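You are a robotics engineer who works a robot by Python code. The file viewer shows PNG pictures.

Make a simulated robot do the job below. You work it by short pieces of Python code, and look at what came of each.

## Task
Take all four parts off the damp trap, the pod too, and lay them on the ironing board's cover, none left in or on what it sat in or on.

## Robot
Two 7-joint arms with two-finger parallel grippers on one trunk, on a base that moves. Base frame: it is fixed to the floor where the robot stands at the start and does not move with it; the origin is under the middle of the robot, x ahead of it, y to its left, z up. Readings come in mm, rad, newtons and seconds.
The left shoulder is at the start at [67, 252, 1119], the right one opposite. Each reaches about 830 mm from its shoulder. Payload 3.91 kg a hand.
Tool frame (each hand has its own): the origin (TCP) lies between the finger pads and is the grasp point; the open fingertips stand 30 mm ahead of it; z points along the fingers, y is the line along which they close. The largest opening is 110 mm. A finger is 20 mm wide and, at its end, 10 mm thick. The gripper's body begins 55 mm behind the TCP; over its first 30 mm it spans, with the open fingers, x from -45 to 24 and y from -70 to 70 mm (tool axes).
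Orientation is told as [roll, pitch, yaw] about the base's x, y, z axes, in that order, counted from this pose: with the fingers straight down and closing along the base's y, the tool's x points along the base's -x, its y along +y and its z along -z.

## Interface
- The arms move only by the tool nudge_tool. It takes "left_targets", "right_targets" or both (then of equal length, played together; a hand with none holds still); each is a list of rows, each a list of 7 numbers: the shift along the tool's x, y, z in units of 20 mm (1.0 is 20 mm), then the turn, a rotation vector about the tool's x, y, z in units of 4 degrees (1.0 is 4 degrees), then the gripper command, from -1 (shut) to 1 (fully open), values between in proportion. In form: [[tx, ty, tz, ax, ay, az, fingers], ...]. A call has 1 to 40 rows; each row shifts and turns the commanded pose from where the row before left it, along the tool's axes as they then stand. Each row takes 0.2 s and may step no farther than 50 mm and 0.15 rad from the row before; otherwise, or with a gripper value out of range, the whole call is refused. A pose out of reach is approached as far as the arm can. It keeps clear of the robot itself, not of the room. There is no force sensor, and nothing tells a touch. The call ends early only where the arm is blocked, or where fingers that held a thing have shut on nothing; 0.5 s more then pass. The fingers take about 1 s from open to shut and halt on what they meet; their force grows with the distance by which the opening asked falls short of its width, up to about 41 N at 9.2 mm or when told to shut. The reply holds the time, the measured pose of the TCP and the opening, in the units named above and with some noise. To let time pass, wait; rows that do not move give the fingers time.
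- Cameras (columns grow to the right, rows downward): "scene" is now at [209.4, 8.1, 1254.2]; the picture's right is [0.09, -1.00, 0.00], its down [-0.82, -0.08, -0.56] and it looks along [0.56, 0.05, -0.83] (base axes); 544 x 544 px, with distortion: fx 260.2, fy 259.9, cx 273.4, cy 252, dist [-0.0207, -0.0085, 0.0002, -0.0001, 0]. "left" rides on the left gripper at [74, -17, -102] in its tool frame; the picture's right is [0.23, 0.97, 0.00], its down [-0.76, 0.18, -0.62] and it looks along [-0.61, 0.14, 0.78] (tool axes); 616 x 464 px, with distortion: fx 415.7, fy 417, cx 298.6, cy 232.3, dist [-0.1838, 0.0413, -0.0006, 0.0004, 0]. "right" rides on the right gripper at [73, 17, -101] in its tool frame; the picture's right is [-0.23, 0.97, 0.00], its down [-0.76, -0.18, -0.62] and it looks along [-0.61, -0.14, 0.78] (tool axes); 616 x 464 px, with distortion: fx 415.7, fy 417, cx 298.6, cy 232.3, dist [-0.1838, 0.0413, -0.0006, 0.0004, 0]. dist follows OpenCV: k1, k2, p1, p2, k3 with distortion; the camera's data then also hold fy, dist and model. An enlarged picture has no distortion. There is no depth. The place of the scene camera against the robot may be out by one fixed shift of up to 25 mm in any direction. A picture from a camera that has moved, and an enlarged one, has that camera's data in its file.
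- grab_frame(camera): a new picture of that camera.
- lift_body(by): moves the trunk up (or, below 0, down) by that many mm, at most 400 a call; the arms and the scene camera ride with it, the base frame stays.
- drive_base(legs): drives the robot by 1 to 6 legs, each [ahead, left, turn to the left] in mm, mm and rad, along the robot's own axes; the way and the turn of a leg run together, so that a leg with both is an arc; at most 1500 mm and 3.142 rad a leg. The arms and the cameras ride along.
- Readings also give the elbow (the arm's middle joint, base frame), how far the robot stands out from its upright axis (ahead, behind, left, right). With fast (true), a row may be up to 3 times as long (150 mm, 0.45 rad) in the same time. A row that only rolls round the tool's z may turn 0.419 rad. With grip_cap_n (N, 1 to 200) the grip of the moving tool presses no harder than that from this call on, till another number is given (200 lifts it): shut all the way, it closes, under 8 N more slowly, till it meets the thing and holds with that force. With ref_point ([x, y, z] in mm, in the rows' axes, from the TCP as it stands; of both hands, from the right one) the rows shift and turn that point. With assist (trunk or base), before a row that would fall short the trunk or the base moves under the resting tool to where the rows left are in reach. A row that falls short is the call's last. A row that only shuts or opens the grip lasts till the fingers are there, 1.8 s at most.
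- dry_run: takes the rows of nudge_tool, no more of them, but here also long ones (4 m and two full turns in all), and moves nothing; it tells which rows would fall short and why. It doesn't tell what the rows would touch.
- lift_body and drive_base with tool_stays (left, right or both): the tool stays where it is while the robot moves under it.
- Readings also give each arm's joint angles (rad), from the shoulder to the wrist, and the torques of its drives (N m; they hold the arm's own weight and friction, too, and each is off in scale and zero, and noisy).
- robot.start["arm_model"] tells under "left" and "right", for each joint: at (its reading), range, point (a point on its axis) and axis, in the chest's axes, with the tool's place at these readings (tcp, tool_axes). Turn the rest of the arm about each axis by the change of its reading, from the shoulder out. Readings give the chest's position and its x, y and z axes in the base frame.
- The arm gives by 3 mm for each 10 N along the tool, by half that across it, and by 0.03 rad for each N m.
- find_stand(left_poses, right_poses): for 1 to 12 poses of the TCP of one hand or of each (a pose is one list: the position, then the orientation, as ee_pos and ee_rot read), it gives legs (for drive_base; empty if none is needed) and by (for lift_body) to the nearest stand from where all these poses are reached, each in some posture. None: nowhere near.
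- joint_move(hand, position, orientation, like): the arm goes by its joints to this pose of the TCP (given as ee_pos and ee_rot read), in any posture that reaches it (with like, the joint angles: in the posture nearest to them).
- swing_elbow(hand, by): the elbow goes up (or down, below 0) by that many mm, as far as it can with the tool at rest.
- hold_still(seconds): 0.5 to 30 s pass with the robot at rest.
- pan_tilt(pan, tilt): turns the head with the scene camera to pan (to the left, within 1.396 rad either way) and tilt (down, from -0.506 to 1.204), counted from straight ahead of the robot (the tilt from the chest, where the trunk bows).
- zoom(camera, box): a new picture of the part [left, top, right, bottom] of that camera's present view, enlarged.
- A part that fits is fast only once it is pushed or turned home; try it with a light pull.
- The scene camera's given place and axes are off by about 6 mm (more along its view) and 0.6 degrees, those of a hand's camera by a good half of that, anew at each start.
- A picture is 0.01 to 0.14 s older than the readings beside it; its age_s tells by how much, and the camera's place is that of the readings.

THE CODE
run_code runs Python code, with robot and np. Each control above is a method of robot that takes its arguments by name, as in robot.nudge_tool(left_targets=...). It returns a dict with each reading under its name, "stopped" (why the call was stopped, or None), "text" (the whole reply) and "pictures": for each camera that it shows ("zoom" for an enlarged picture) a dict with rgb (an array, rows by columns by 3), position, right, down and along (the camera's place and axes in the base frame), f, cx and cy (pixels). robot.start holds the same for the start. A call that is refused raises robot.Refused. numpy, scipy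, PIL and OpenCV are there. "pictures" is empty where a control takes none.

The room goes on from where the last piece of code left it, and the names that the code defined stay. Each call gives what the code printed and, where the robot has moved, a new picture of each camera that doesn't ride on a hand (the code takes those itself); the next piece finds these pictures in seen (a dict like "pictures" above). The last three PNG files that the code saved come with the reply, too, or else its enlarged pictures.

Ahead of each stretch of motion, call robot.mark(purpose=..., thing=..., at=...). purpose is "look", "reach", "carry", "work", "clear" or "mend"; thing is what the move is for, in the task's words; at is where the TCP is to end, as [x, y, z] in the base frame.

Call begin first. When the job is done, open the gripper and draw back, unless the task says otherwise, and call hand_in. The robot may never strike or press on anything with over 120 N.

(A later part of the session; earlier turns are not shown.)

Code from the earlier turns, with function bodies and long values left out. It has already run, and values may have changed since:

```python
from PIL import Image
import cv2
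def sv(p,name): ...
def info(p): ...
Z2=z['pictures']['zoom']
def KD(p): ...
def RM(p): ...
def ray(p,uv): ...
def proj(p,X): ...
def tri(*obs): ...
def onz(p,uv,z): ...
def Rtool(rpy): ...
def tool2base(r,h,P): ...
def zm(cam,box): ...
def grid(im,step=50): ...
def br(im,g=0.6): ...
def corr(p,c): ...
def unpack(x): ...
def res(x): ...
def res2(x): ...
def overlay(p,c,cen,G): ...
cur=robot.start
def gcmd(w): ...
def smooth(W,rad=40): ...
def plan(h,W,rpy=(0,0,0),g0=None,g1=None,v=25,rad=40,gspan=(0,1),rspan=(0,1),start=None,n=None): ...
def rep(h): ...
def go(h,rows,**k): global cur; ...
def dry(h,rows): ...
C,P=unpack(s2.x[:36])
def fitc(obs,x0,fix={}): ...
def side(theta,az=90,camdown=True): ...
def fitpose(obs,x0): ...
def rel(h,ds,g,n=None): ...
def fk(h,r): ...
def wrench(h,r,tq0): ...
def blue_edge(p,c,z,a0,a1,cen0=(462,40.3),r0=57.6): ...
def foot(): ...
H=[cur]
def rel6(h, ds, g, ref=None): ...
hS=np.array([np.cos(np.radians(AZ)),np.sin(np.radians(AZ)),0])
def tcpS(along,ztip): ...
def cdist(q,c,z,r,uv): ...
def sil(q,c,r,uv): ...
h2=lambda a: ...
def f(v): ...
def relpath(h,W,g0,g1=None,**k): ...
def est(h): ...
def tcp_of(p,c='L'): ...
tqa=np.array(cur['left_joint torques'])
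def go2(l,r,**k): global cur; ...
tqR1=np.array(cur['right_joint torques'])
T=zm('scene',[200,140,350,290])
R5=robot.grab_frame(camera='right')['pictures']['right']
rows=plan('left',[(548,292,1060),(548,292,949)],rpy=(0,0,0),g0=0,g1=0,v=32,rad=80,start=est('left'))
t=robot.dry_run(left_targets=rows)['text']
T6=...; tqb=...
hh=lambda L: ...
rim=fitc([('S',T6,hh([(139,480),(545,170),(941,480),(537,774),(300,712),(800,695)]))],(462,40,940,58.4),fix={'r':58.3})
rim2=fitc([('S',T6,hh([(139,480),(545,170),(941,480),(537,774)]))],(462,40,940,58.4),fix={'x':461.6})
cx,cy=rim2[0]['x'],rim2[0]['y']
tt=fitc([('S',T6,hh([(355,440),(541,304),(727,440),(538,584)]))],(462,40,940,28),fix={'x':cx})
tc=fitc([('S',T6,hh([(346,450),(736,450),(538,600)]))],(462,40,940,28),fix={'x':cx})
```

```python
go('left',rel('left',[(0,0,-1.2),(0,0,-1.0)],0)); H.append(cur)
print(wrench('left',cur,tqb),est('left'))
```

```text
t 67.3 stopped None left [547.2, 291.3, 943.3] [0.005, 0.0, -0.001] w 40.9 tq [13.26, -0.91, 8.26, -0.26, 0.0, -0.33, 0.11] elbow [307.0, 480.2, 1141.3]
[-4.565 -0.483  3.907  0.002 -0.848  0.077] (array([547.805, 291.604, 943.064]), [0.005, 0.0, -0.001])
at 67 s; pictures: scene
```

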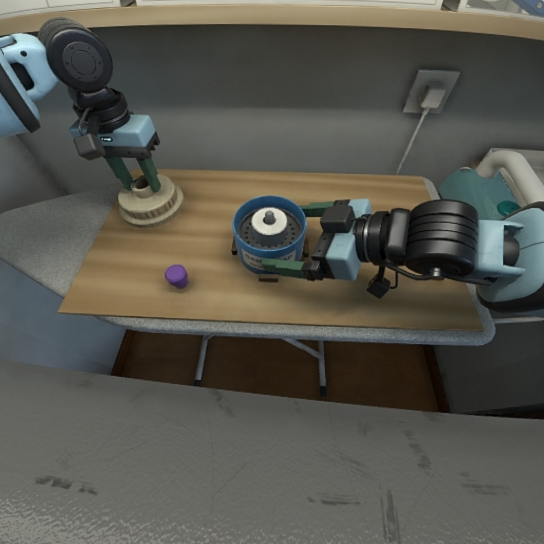

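```python
robot.mark(purpose='clear',thing='lid of the damp trap',at=[547,291,1000])
go('left',[[0,0,0,0,0,0,gcmd(58)]]); H.append(cur)
robot.mark(purpose='reach',thing='tablet of the damp trap',at=[461.3,40,958])
p=est('left')[0]
go('left',plan('left',[(p[0],p[1],1030),(461.3,40,1030),(461.3,40,998)],rpy=(0,0,0),g0=58,g1=73,v=32,rad=[55,30],start=est('left'),gspan=(0.1,0.8))); H.append(cur); print(est('left'))
ZL4=zm('left',[140,0,460,240]); Image.fromarray(grid(br(ZL4['rgb']))).save('a.png')
T=zm('scene',[90,140,350,300]); Image.fromarray(br(T['rgb'])).save('b.png')
```

```text
t 67.9 stopped None left [547.7, 292.5, 939.2] [0.007, 0.0, -0.001] w 58.1 tq [14.49, -0.8, 9.51, 0.43, 0.15, -0.25, 0.13] elbow [306.5, 483.3, 1141.3]
t 71.8 stopped None left [459.4, 38.6, 1000.2] [-0.002, 0.001, 0.0] w 73.8 tq [15.36, 0.33, 9.14, -0.51, 0.07, -0.33, 0.14] elbow [386.0, 339.5, 1181.5]
(array([ 460.255,   38.206, 1000.38 ]), [-0.002, 0.001, 0.0])
at 72 s; pictures: scene, a.png, b.png
```

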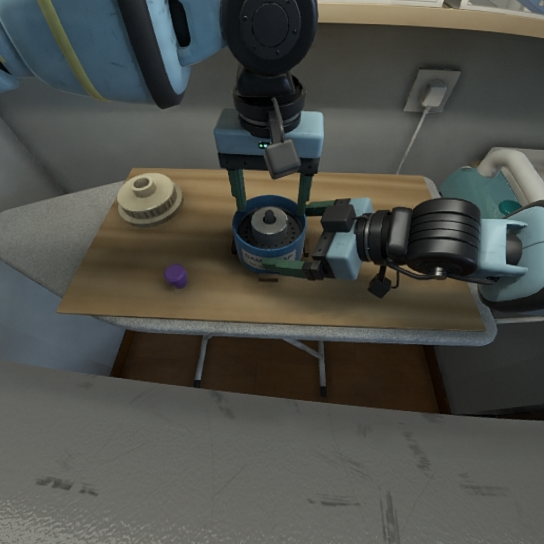

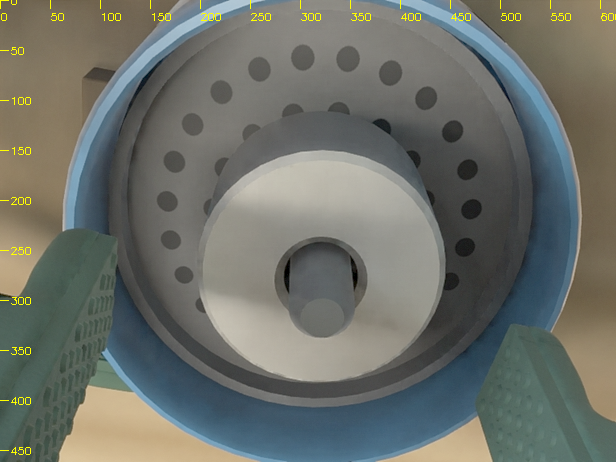

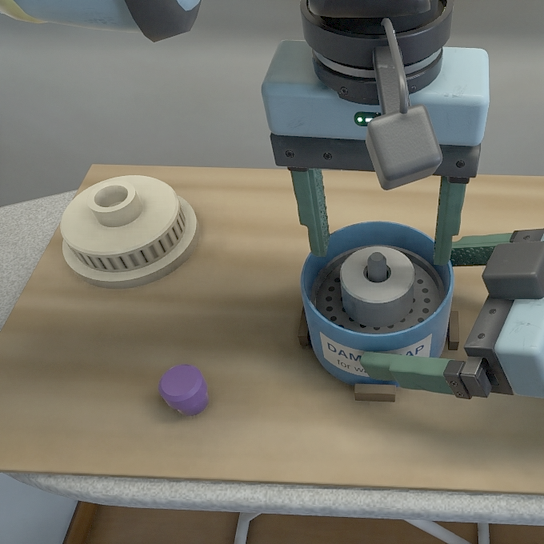

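```python
o=[('L',ZL4,[(198,267),(445,265),(322,150),(322,382)])]
tp=tcp_of(ZL4); a=fitc(o,(462,40,943,28),fix={'r':28.1}); a2=fitc(o,(462,40,943,28),fix={'z':943.5}); print(a,a2,tp)
print('post',onz(corr(ZL4,C['L']),(322,318),962.3))
d=np.array([a2[0]['x'],a2[0]['y']])-tp[:2]; print(d)
assert np.abs(d).max()<5
go('left',relpath('left',[(d[0],d[1],-20),(d[0],d[1],958-1000.3)],73,70,n=6,rad=10)); H.append(cur); tqa=np.array(cur['left_joint torques'])
go('left',[[0,0,0,0,0,0,-1]],grip_cap_n=18); H.append(cur); print(wrench('left',cur,tqa),est('left')); ztab=est('left')[0][2]
T=zm('scene',[210,170,350,310]); Image.fromarray(br(T['rgb'])).save('a.png')
```

```text
({'r': 28.1, 'x': np.float64(464.4), 'y': np.float64(41.8), 'z': np.float64(939.8)}, np.float64(0.14)) ({'z': 943.5, 'x': np.float64(462.7), 'y': np.float64(41.3), 'r': np.float64(27.4)}, np.float64(0.14)) [460.8    38.364 999.978]
post [462.333  41.112 962.3  ]
[1.9   2.936]
t 73.2 stopped None left [463.9, 40.6, 956.3] [-0.002, 0.001, 0.0] w 70.8 tq [15.25, -0.23, 9.25, 0.0, 0.01, -0.24, 0.19] elbow [387.7, 340.4, 1159.5]
t 74.4 stopped None left [463.7, 40.2, 956.7] [0.0, -0.001, 0.002] w 55.4 tq [15.74, -0.77, 9.27, 0.23, 0.08, -0.3, 0.2] elbow [387.2, 339.9, 1161.6]
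[ 0.603  1.059 -0.73  -0.256  0.039 -0.011] (array([463.668,  39.862, 957.448]), [0.0, -0.001, 0.002])
at 74 s; pictures: scene, a.png
```

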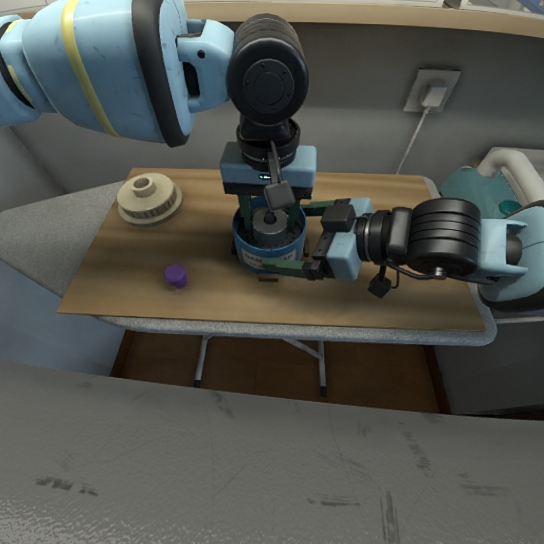

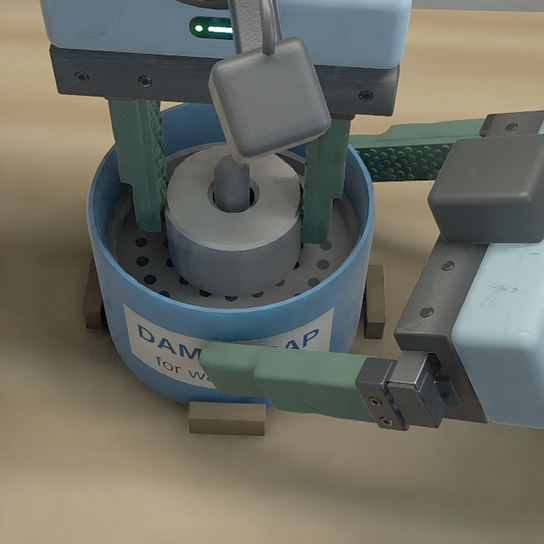

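```python
robot.mark(purpose='carry',thing='tablet of the damp trap',at=[545,165,913])
go('left',relpath('left',[(0,0,14)],0,n=4)); H.append(cur); print(wrench('left',cur,tqa),wrench('right',cur,tqR1),est('left'))
T2=zm('scene',[210,170,350,310]); Image.fromarray(np.hstack([br(T['rgb']),br(T2['rgb'])])).save('a.png')
```

```text
t 75.6 stopped None left [464.6, 41.3, 972.2] [0.0, -0.003, 0.002] w 55.4 tq [15.22, 0.07, 9.45, -0.14, 0.03, -0.31, 0.22] elbow [384.2, 341.2, 1170.6]
[-0.197 -0.529 -0.481  0.038 -0.069 -0.03 ] [-4.173  2.843  1.04  -0.304 -0.248 -0.346] (array([464.129,  41.325, 972.413]), [0.0, -0.003, 0.002])
at 76 s; pictures: scene, a.png
```

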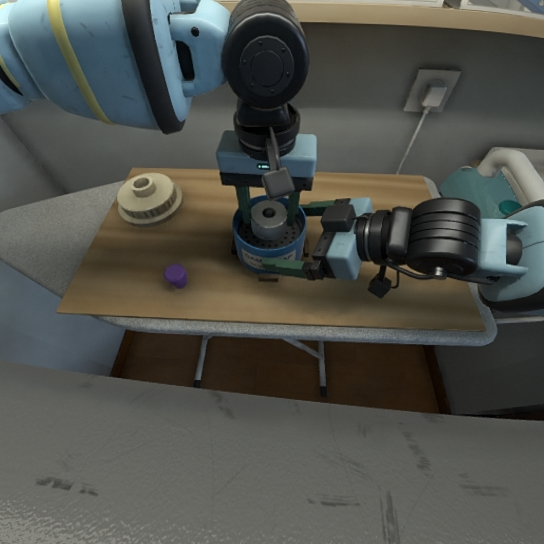

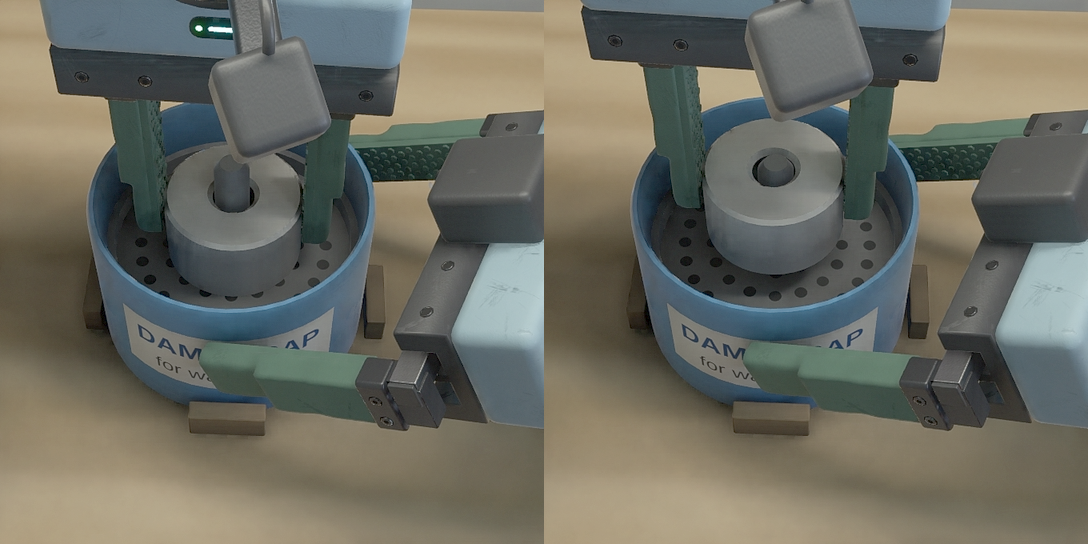

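```python
p=est('left')[0]
rows=plan('left',[(p[0]-0.5,p[1]-0.3,1046),(545,163,1046),(545,163,918)],rpy=(0,0,0),g0=0,g1=0,v=28,rad=[28,60],start=est('left'),rspan=(0.3,1))
t=robot.dry_run(left_targets=rows)['text']; print(t); assert t.startswith('every')
go('left',rows); H.append(cur); tqb=np.array(cur['left_joint torques']); z1=est('left')[0][2]; print(est('left'))
dz=z1-911
go('left',rel('left',[(0,0,-dz*f) for f in (0.3,0.35,0.22,0.13)],0)); H.append(cur); print(wrench('left',cur,tqb),est('left'))
T=zm('scene',[100,130,330,300]); Image.fromarray(br(T['rgb'])).save('b.png')
T7=zm('scene',[220,180,320,280]); Image.fromarray(grid(br(T7['rgb']))).save('a.png')
```

```text
every row is in reach
t 79.4 stopped None left [544.4, 163.7, 916.7] [-0.001, -0.002, 0.002] w 55.4 tq [16.57, -0.22, 9.42, 0.64, 0.04, -0.27, 0.2] elbow [360.7, 409.9, 1133.6]
(array([544.785, 163.915, 916.73 ]), [-0.001, -0.002, 0.002])
t 80.3 stopped None left [544.0, 163.6, 913.2] [0.0, -0.003, 0.002] w 55.4 tq [14.05, -1.23, 8.15, 0.26, 0.2, -0.2, 0.13] elbow [362.2, 410.0, 1129.6]
[-4.173  2.761  4.828 -0.375 -0.9    0.068] (array([544.411, 163.978, 913.312]), [0.0, -0.003, 0.002])
at 80 s; pictures: scene, b.png, a.png
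```

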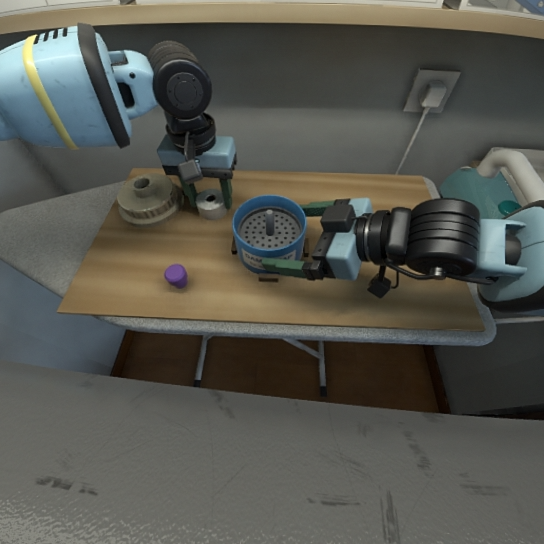

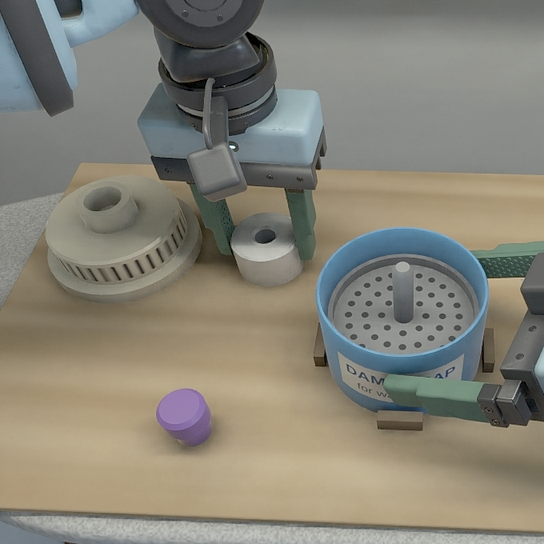

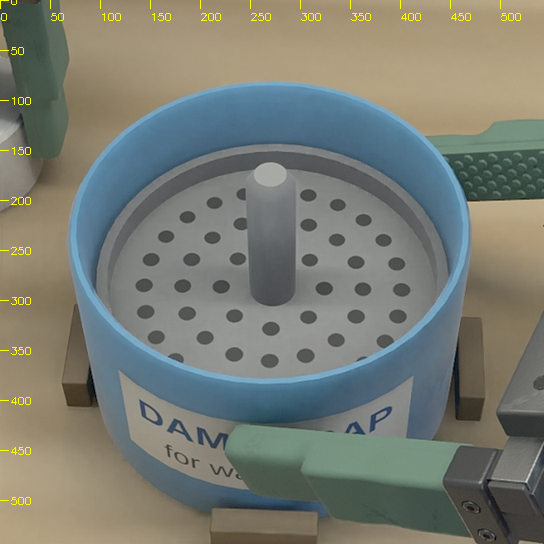

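```python
robot.mark(purpose='clear',thing='tablet of the damp trap',at=[544,164,980])
go('left',[[0,0,0,0,0,0,gcmd(70)]]); H.append(cur)
robot.mark(purpose='reach',thing='tray of the damp trap',at=[462.3,40.3,962])
p=est('left')[0]
go('left',plan('left',[(p[0],p[1],1022),(462.3,40.3,1022),(462.3,40.3,962)],rpy=(0,0,0),g0=70,g1=36,v=30,rad=[55,30],start=est('left'),gspan=(0.2,0.7))); H.append(cur); print(est('left'))
tqa=np.array(cur['left_joint torques'])
ZL5=zm('left',[140,20,460,260]); Image.fromarray(grid(br(ZL5['rgb']))).save('a.png'); tp=tcp_of(ZL5)
print(tp,proj(corr(ZL5,C['L']),[[tp[0],tp[1],962],[tp[0],tp[1],912]]))
```

```text
t 80.9 stopped None left [543.4, 162.6, 911.3] [0.0, 0.005, 0.0] w 70.6 tq [16.59, -0.3, 9.39, 0.75, 0.13, -0.37, 0.2] elbow [362.3, 410.0, 1131.1]
t 84.3 stopped None left [462.3, 40.9, 961.2] [-0.002, -0.005, -0.001] w 35.7 tq [14.8, 0.11, 8.95, -0.23, 0.0, -0.23, 0.14] elbow [388.8, 339.5, 1162.6]
(array([462.891,  41.266, 961.437]), [-0.002, -0.005, -0.001])
[462.245  39.858 961.231] [[311.521 386.018]
 [310.965 242.071]]
at 84 s; pictures: scene, a.png
```

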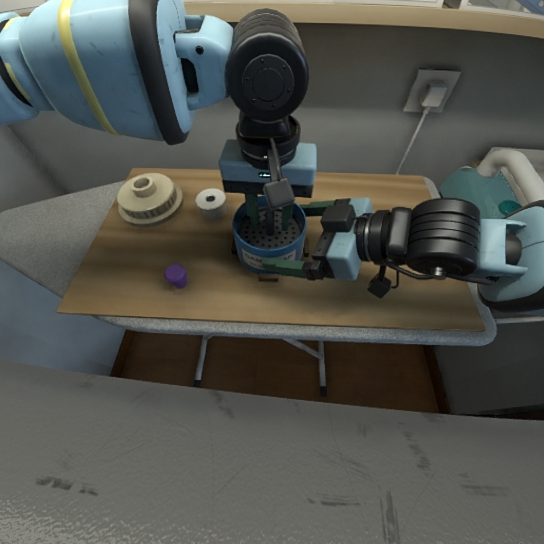

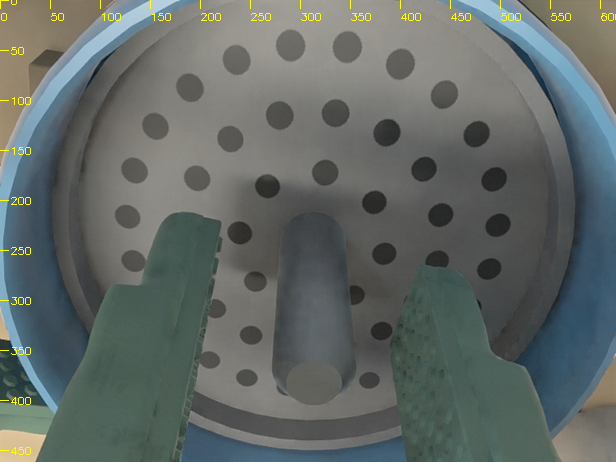

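```python
go('left',[[0,0,0,0,0,0,-1]],grip_cap_n=28); H.append(cur); print(wrench('left',cur,tqa),est('left')); ztray=est('left')[0][2]
assert 10<cur['left_grip_width']<16
robot.mark(purpose='carry',thing='tray of the damp trap',at=[412,288,925])
go('left',relpath('left',[(0,0,11)],0,n=4)); H.append(cur); w=wrench('left',cur,tqa); print(w,wrench('right',cur,tqR1),est('left'))
if w[2]>-3.5:
    go('left',relpath('left',[(0,0,78)],0,n=8)); H.append(cur); print(wrench('left',cur,tqa),est('left'))
T=zm('scene',[200,140,350,290]); Image.fromarray(grid(br(T['rgb']))).save('a.png')
R7=robot.grab_frame(camera='right')['pictures']['right']; Image.fromarray(br(R7['rgb'])).save('b.png')
```

```text
t 85.8 stopped None left [462.4, 41.0, 961.6] [-0.004, -0.007, 0.0] w 13.0 tq [15.66, -0.69, 9.25, -0.13, 0.09, -0.3, 0.17] elbow [388.8, 339.5, 1162.6]
[ 0.109  2.105 -1.68  -0.463 -0.076 -0.033] (array([462.801,  41.181, 962.328]), [-0.004, -0.007, 0.0])
t 86.9 stopped None left [460.7, 43.1, 974.0] [-0.001, -0.006, -0.001] w 13.0 tq [15.71, -0.7, 9.17, -0.58, 0.05, -0.37, 0.22] elbow [384.3, 344.0, 1168.9]
[-1.467  3.077 -1.873 -0.722 -0.345 -0.084] [-3.7    0.349  2.163 -0.285  0.037  0.369] (array([461.726,  43.185, 974.224]), [-0.001, -0.006, -0.001])
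t 89.0 stopped None left [462.9, 40.6, 1049.7] [-0.002, -0.007, 0.001] w 13.0 tq [15.58, -0.48, 9.17, -1.21, 0.15, -0.41, 0.13] elbow [376.6, 336.6, 1207.2]
[-3.89   3.662 -3.066 -0.851 -0.92   0.005] (array([ 462.982,   40.236, 1049.911]), [-0.002, -0.007, 0.001])
at 89 s; pictures: scene, a.png, b.png
```

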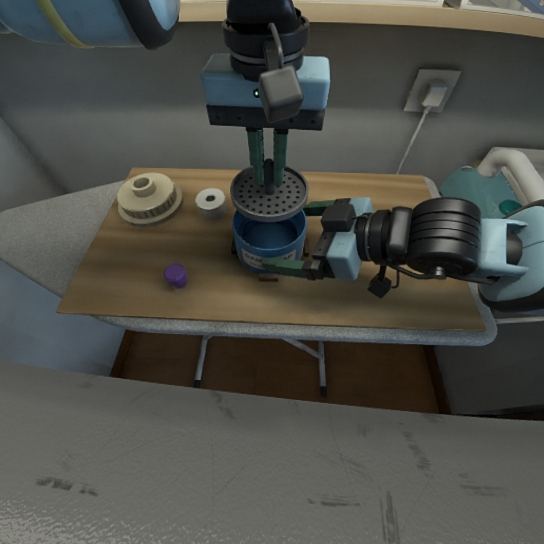

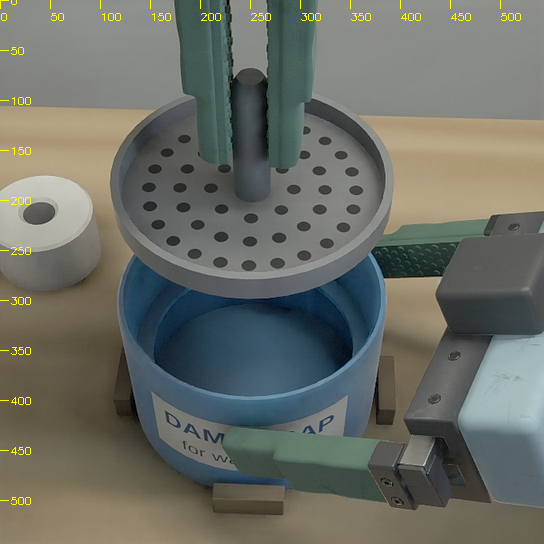

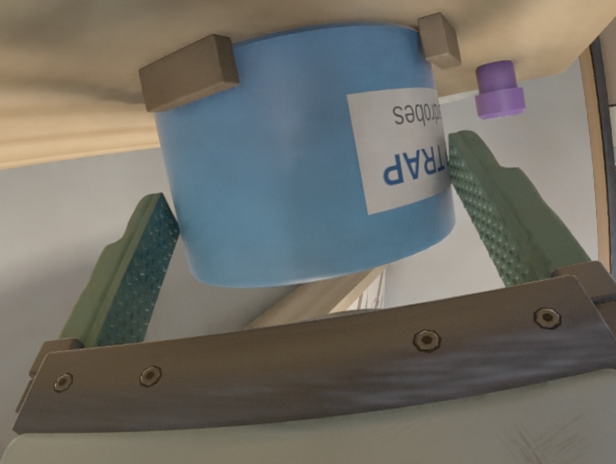

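```python
a=fitc([('S',T,[(111,182),(394,185),(252,279),(175,103),(330,106)])],(462,40,1004,53),fix={'x':462.3}); print(a)
b=fitc([('S',T,[(252,298)])],(462,40,994,53),fix={k:a[0][k] for k in 'xyr'}); print(b)
zput=867.5+(ztray-(919.2-(a[0]['z']-b[0]['z']))); print(zput); assert 915<zput<926
rows=plan('left',[(412,288,1035),(412,288,zput+5)],rpy=(-0.003,-0.006,0),g0=0,g1=0,v=32,rad=70,start=est('left'))
t=robot.dry_run(left_targets=rows)['text']; print(t); assert t.startswith('every')
go('left',rows); H.append(cur); tqb=np.array(cur['left_joint torques']); z1=est('left')[0][2]; print(est('left'),cur['stands out'])
dz=z1-(zput-1.5)
go('left',rel('left',[(0,0,-dz*f) for f in (0.3,0.35,0.22,0.13)],0)); H.append(cur); print(wrench('left',cur,tqb),est('left'))
L8=robot.grab_frame(camera='left')['pictures']['left']; Image.fromarray(br(L8['rgb'])).save('a.png')
T=zm('right',[420,10,616,157]); Image.fromarray(br(T['rgb'])).save('b.png')
```

```text
({'x': 462.3, 'y': np.float64(40.5), 'z': np.float64(1004.7), 'r': np.float64(51.7)}, np.float64(1.42))
({'x': 462.3, 'y': np.float64(40.5), 'r': np.float64(51.7), 'z': np.float64(995.7)}, np.float64(0.0))
919.627581230351
every row is in reach
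t 92.5 stopped None left [408.7, 289.9, 925.3] [-0.002, 0.001, 0.001] w 13.0 tq [10.15, -0.66, 8.3, 1.18, 0.04, -0.27, 0.2] elbow [233.0, 541.6, 1127.0]
(array([409.2  , 289.518, 925.037]), [-0.002, 0.001, 0.001]) [518.0, 297.0, 609.0, 525.0]
t 93.5 stopped None left [409.9, 288.6, 921.3] [0.0, -0.008, 0.001] w 13.0 tq [7.52, -1.38, 6.34, 0.91, 0.01, -0.07, 0.21] elbow [232.3, 541.0, 1131.4]
[-2.367  1.96   7.727 -0.211 -0.313 -0.012] (array([410.244, 288.885, 921.353]), [0.0, -0.008, 0.001])
at 94 s; pictures: scene, a.png, b.png
```

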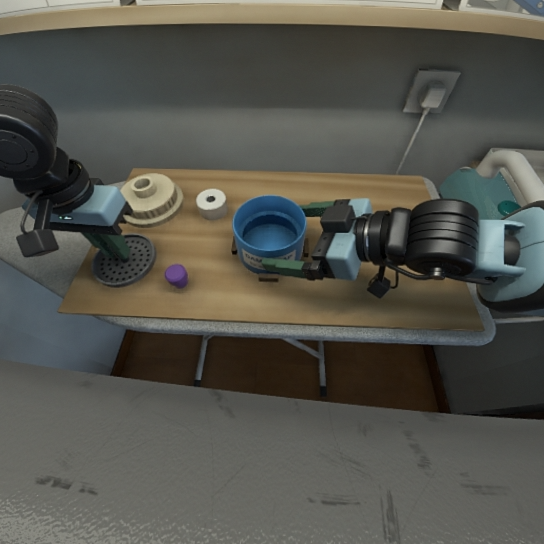

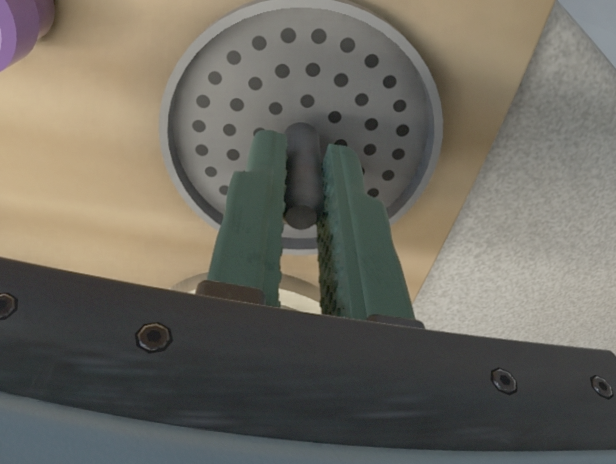

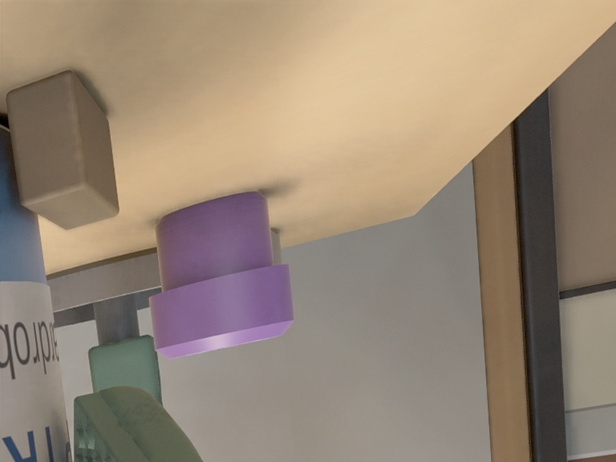

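```python
robot.mark(purpose='clear',thing='tray and tub of the damp trap',at=[410,289,1050])
l=[[0,0,-0.12,0,0,0,gcmd(13)],[0,0,0,0,0,0,gcmd(42)]]+relpath('left',[(0,0,128)],42,110,n=10)
r=[[0,0,0,0,0,0,1],[0,0,0,0,0,0,1]]+relpath('right',[-35*hS+[0,0,8],-55*hS+[0,0,95]],110,110,n=10,rad=20)
t=robot.dry_run(left_targets=l,right_targets=r)['text']; print(t); assert t.startswith('every')
go2(l,r)
T=zm('scene',[50,120,330,340]); Image.fromarray(br(T['rgb'],0.8)).save('a.png')
L9=robot.grab_frame(camera='left')['pictures']['left']; R9=robot.grab_frame(camera='right')['pictures']['right']; Image.fromarray(np.hstack([br(L9['rgb']),br(R9['rgb'])])).save('b.png')
T=zm('scene',[364,160,544,360]); Image.fromarray(np.hstack([Z2['rgb'],T['rgb']])).save('c.png')
```

```text
every row is in reach
t 96.5 stopped None left [412.4, 290.5, 1048.8] [-0.003, 0.0, 0.001] w 108.3 tq [10.08, -3.42, 7.97, -0.82, 0.05, -0.28, 0.2] elbow [234.0, 535.0, 1172.1]
t 96.5 stopped None right [430.1, -54.5, 1023.1] [-0.005, -1.086, 1.231] w 110.0 tq [11.71, 1.85, 7.17, 0.81, -0.07, -0.69, -0.11] elbow [281.6, -504.3, 1077.7]
at 97 s; pictures: scene, a.png, b.png, c.png
```

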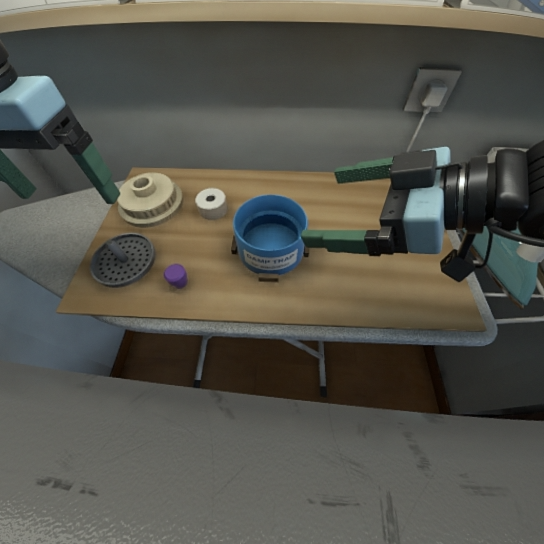

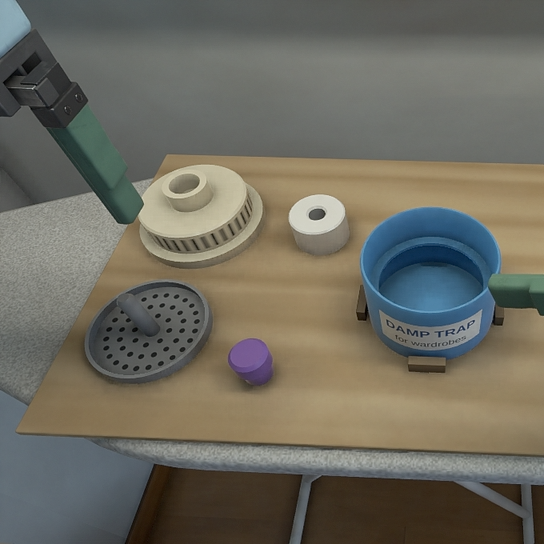

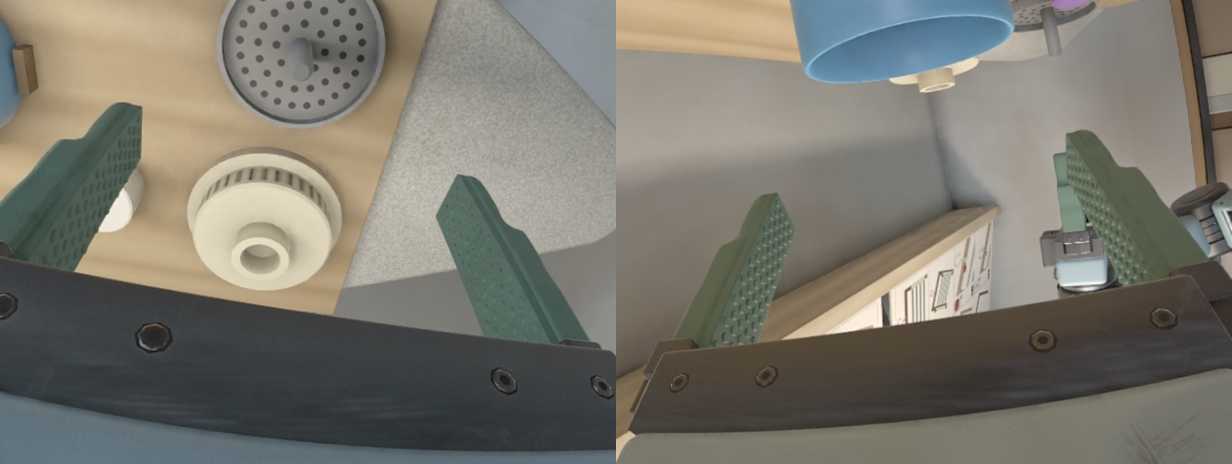

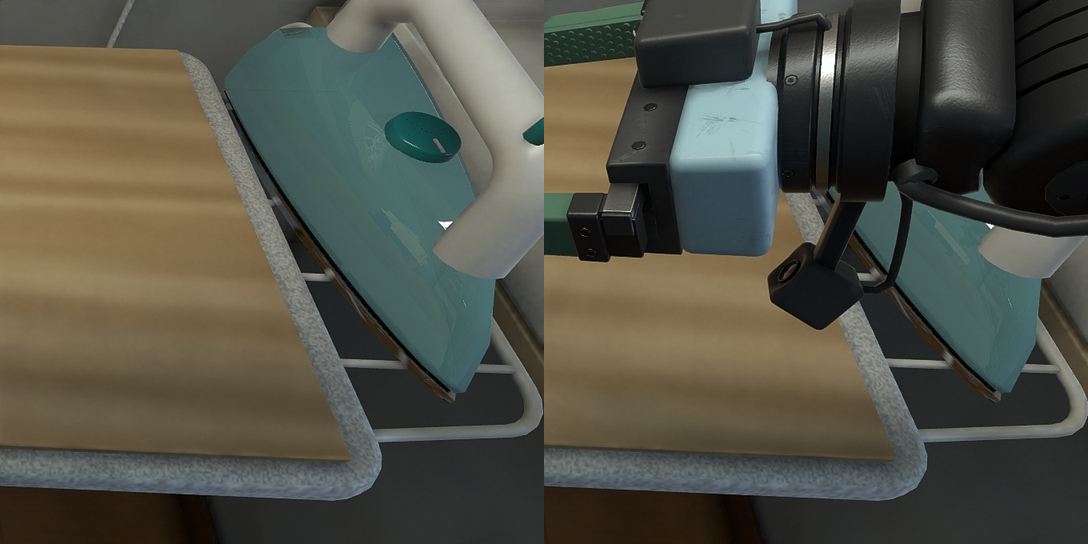

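Request:
hand_in()

```text
Handed in.
```

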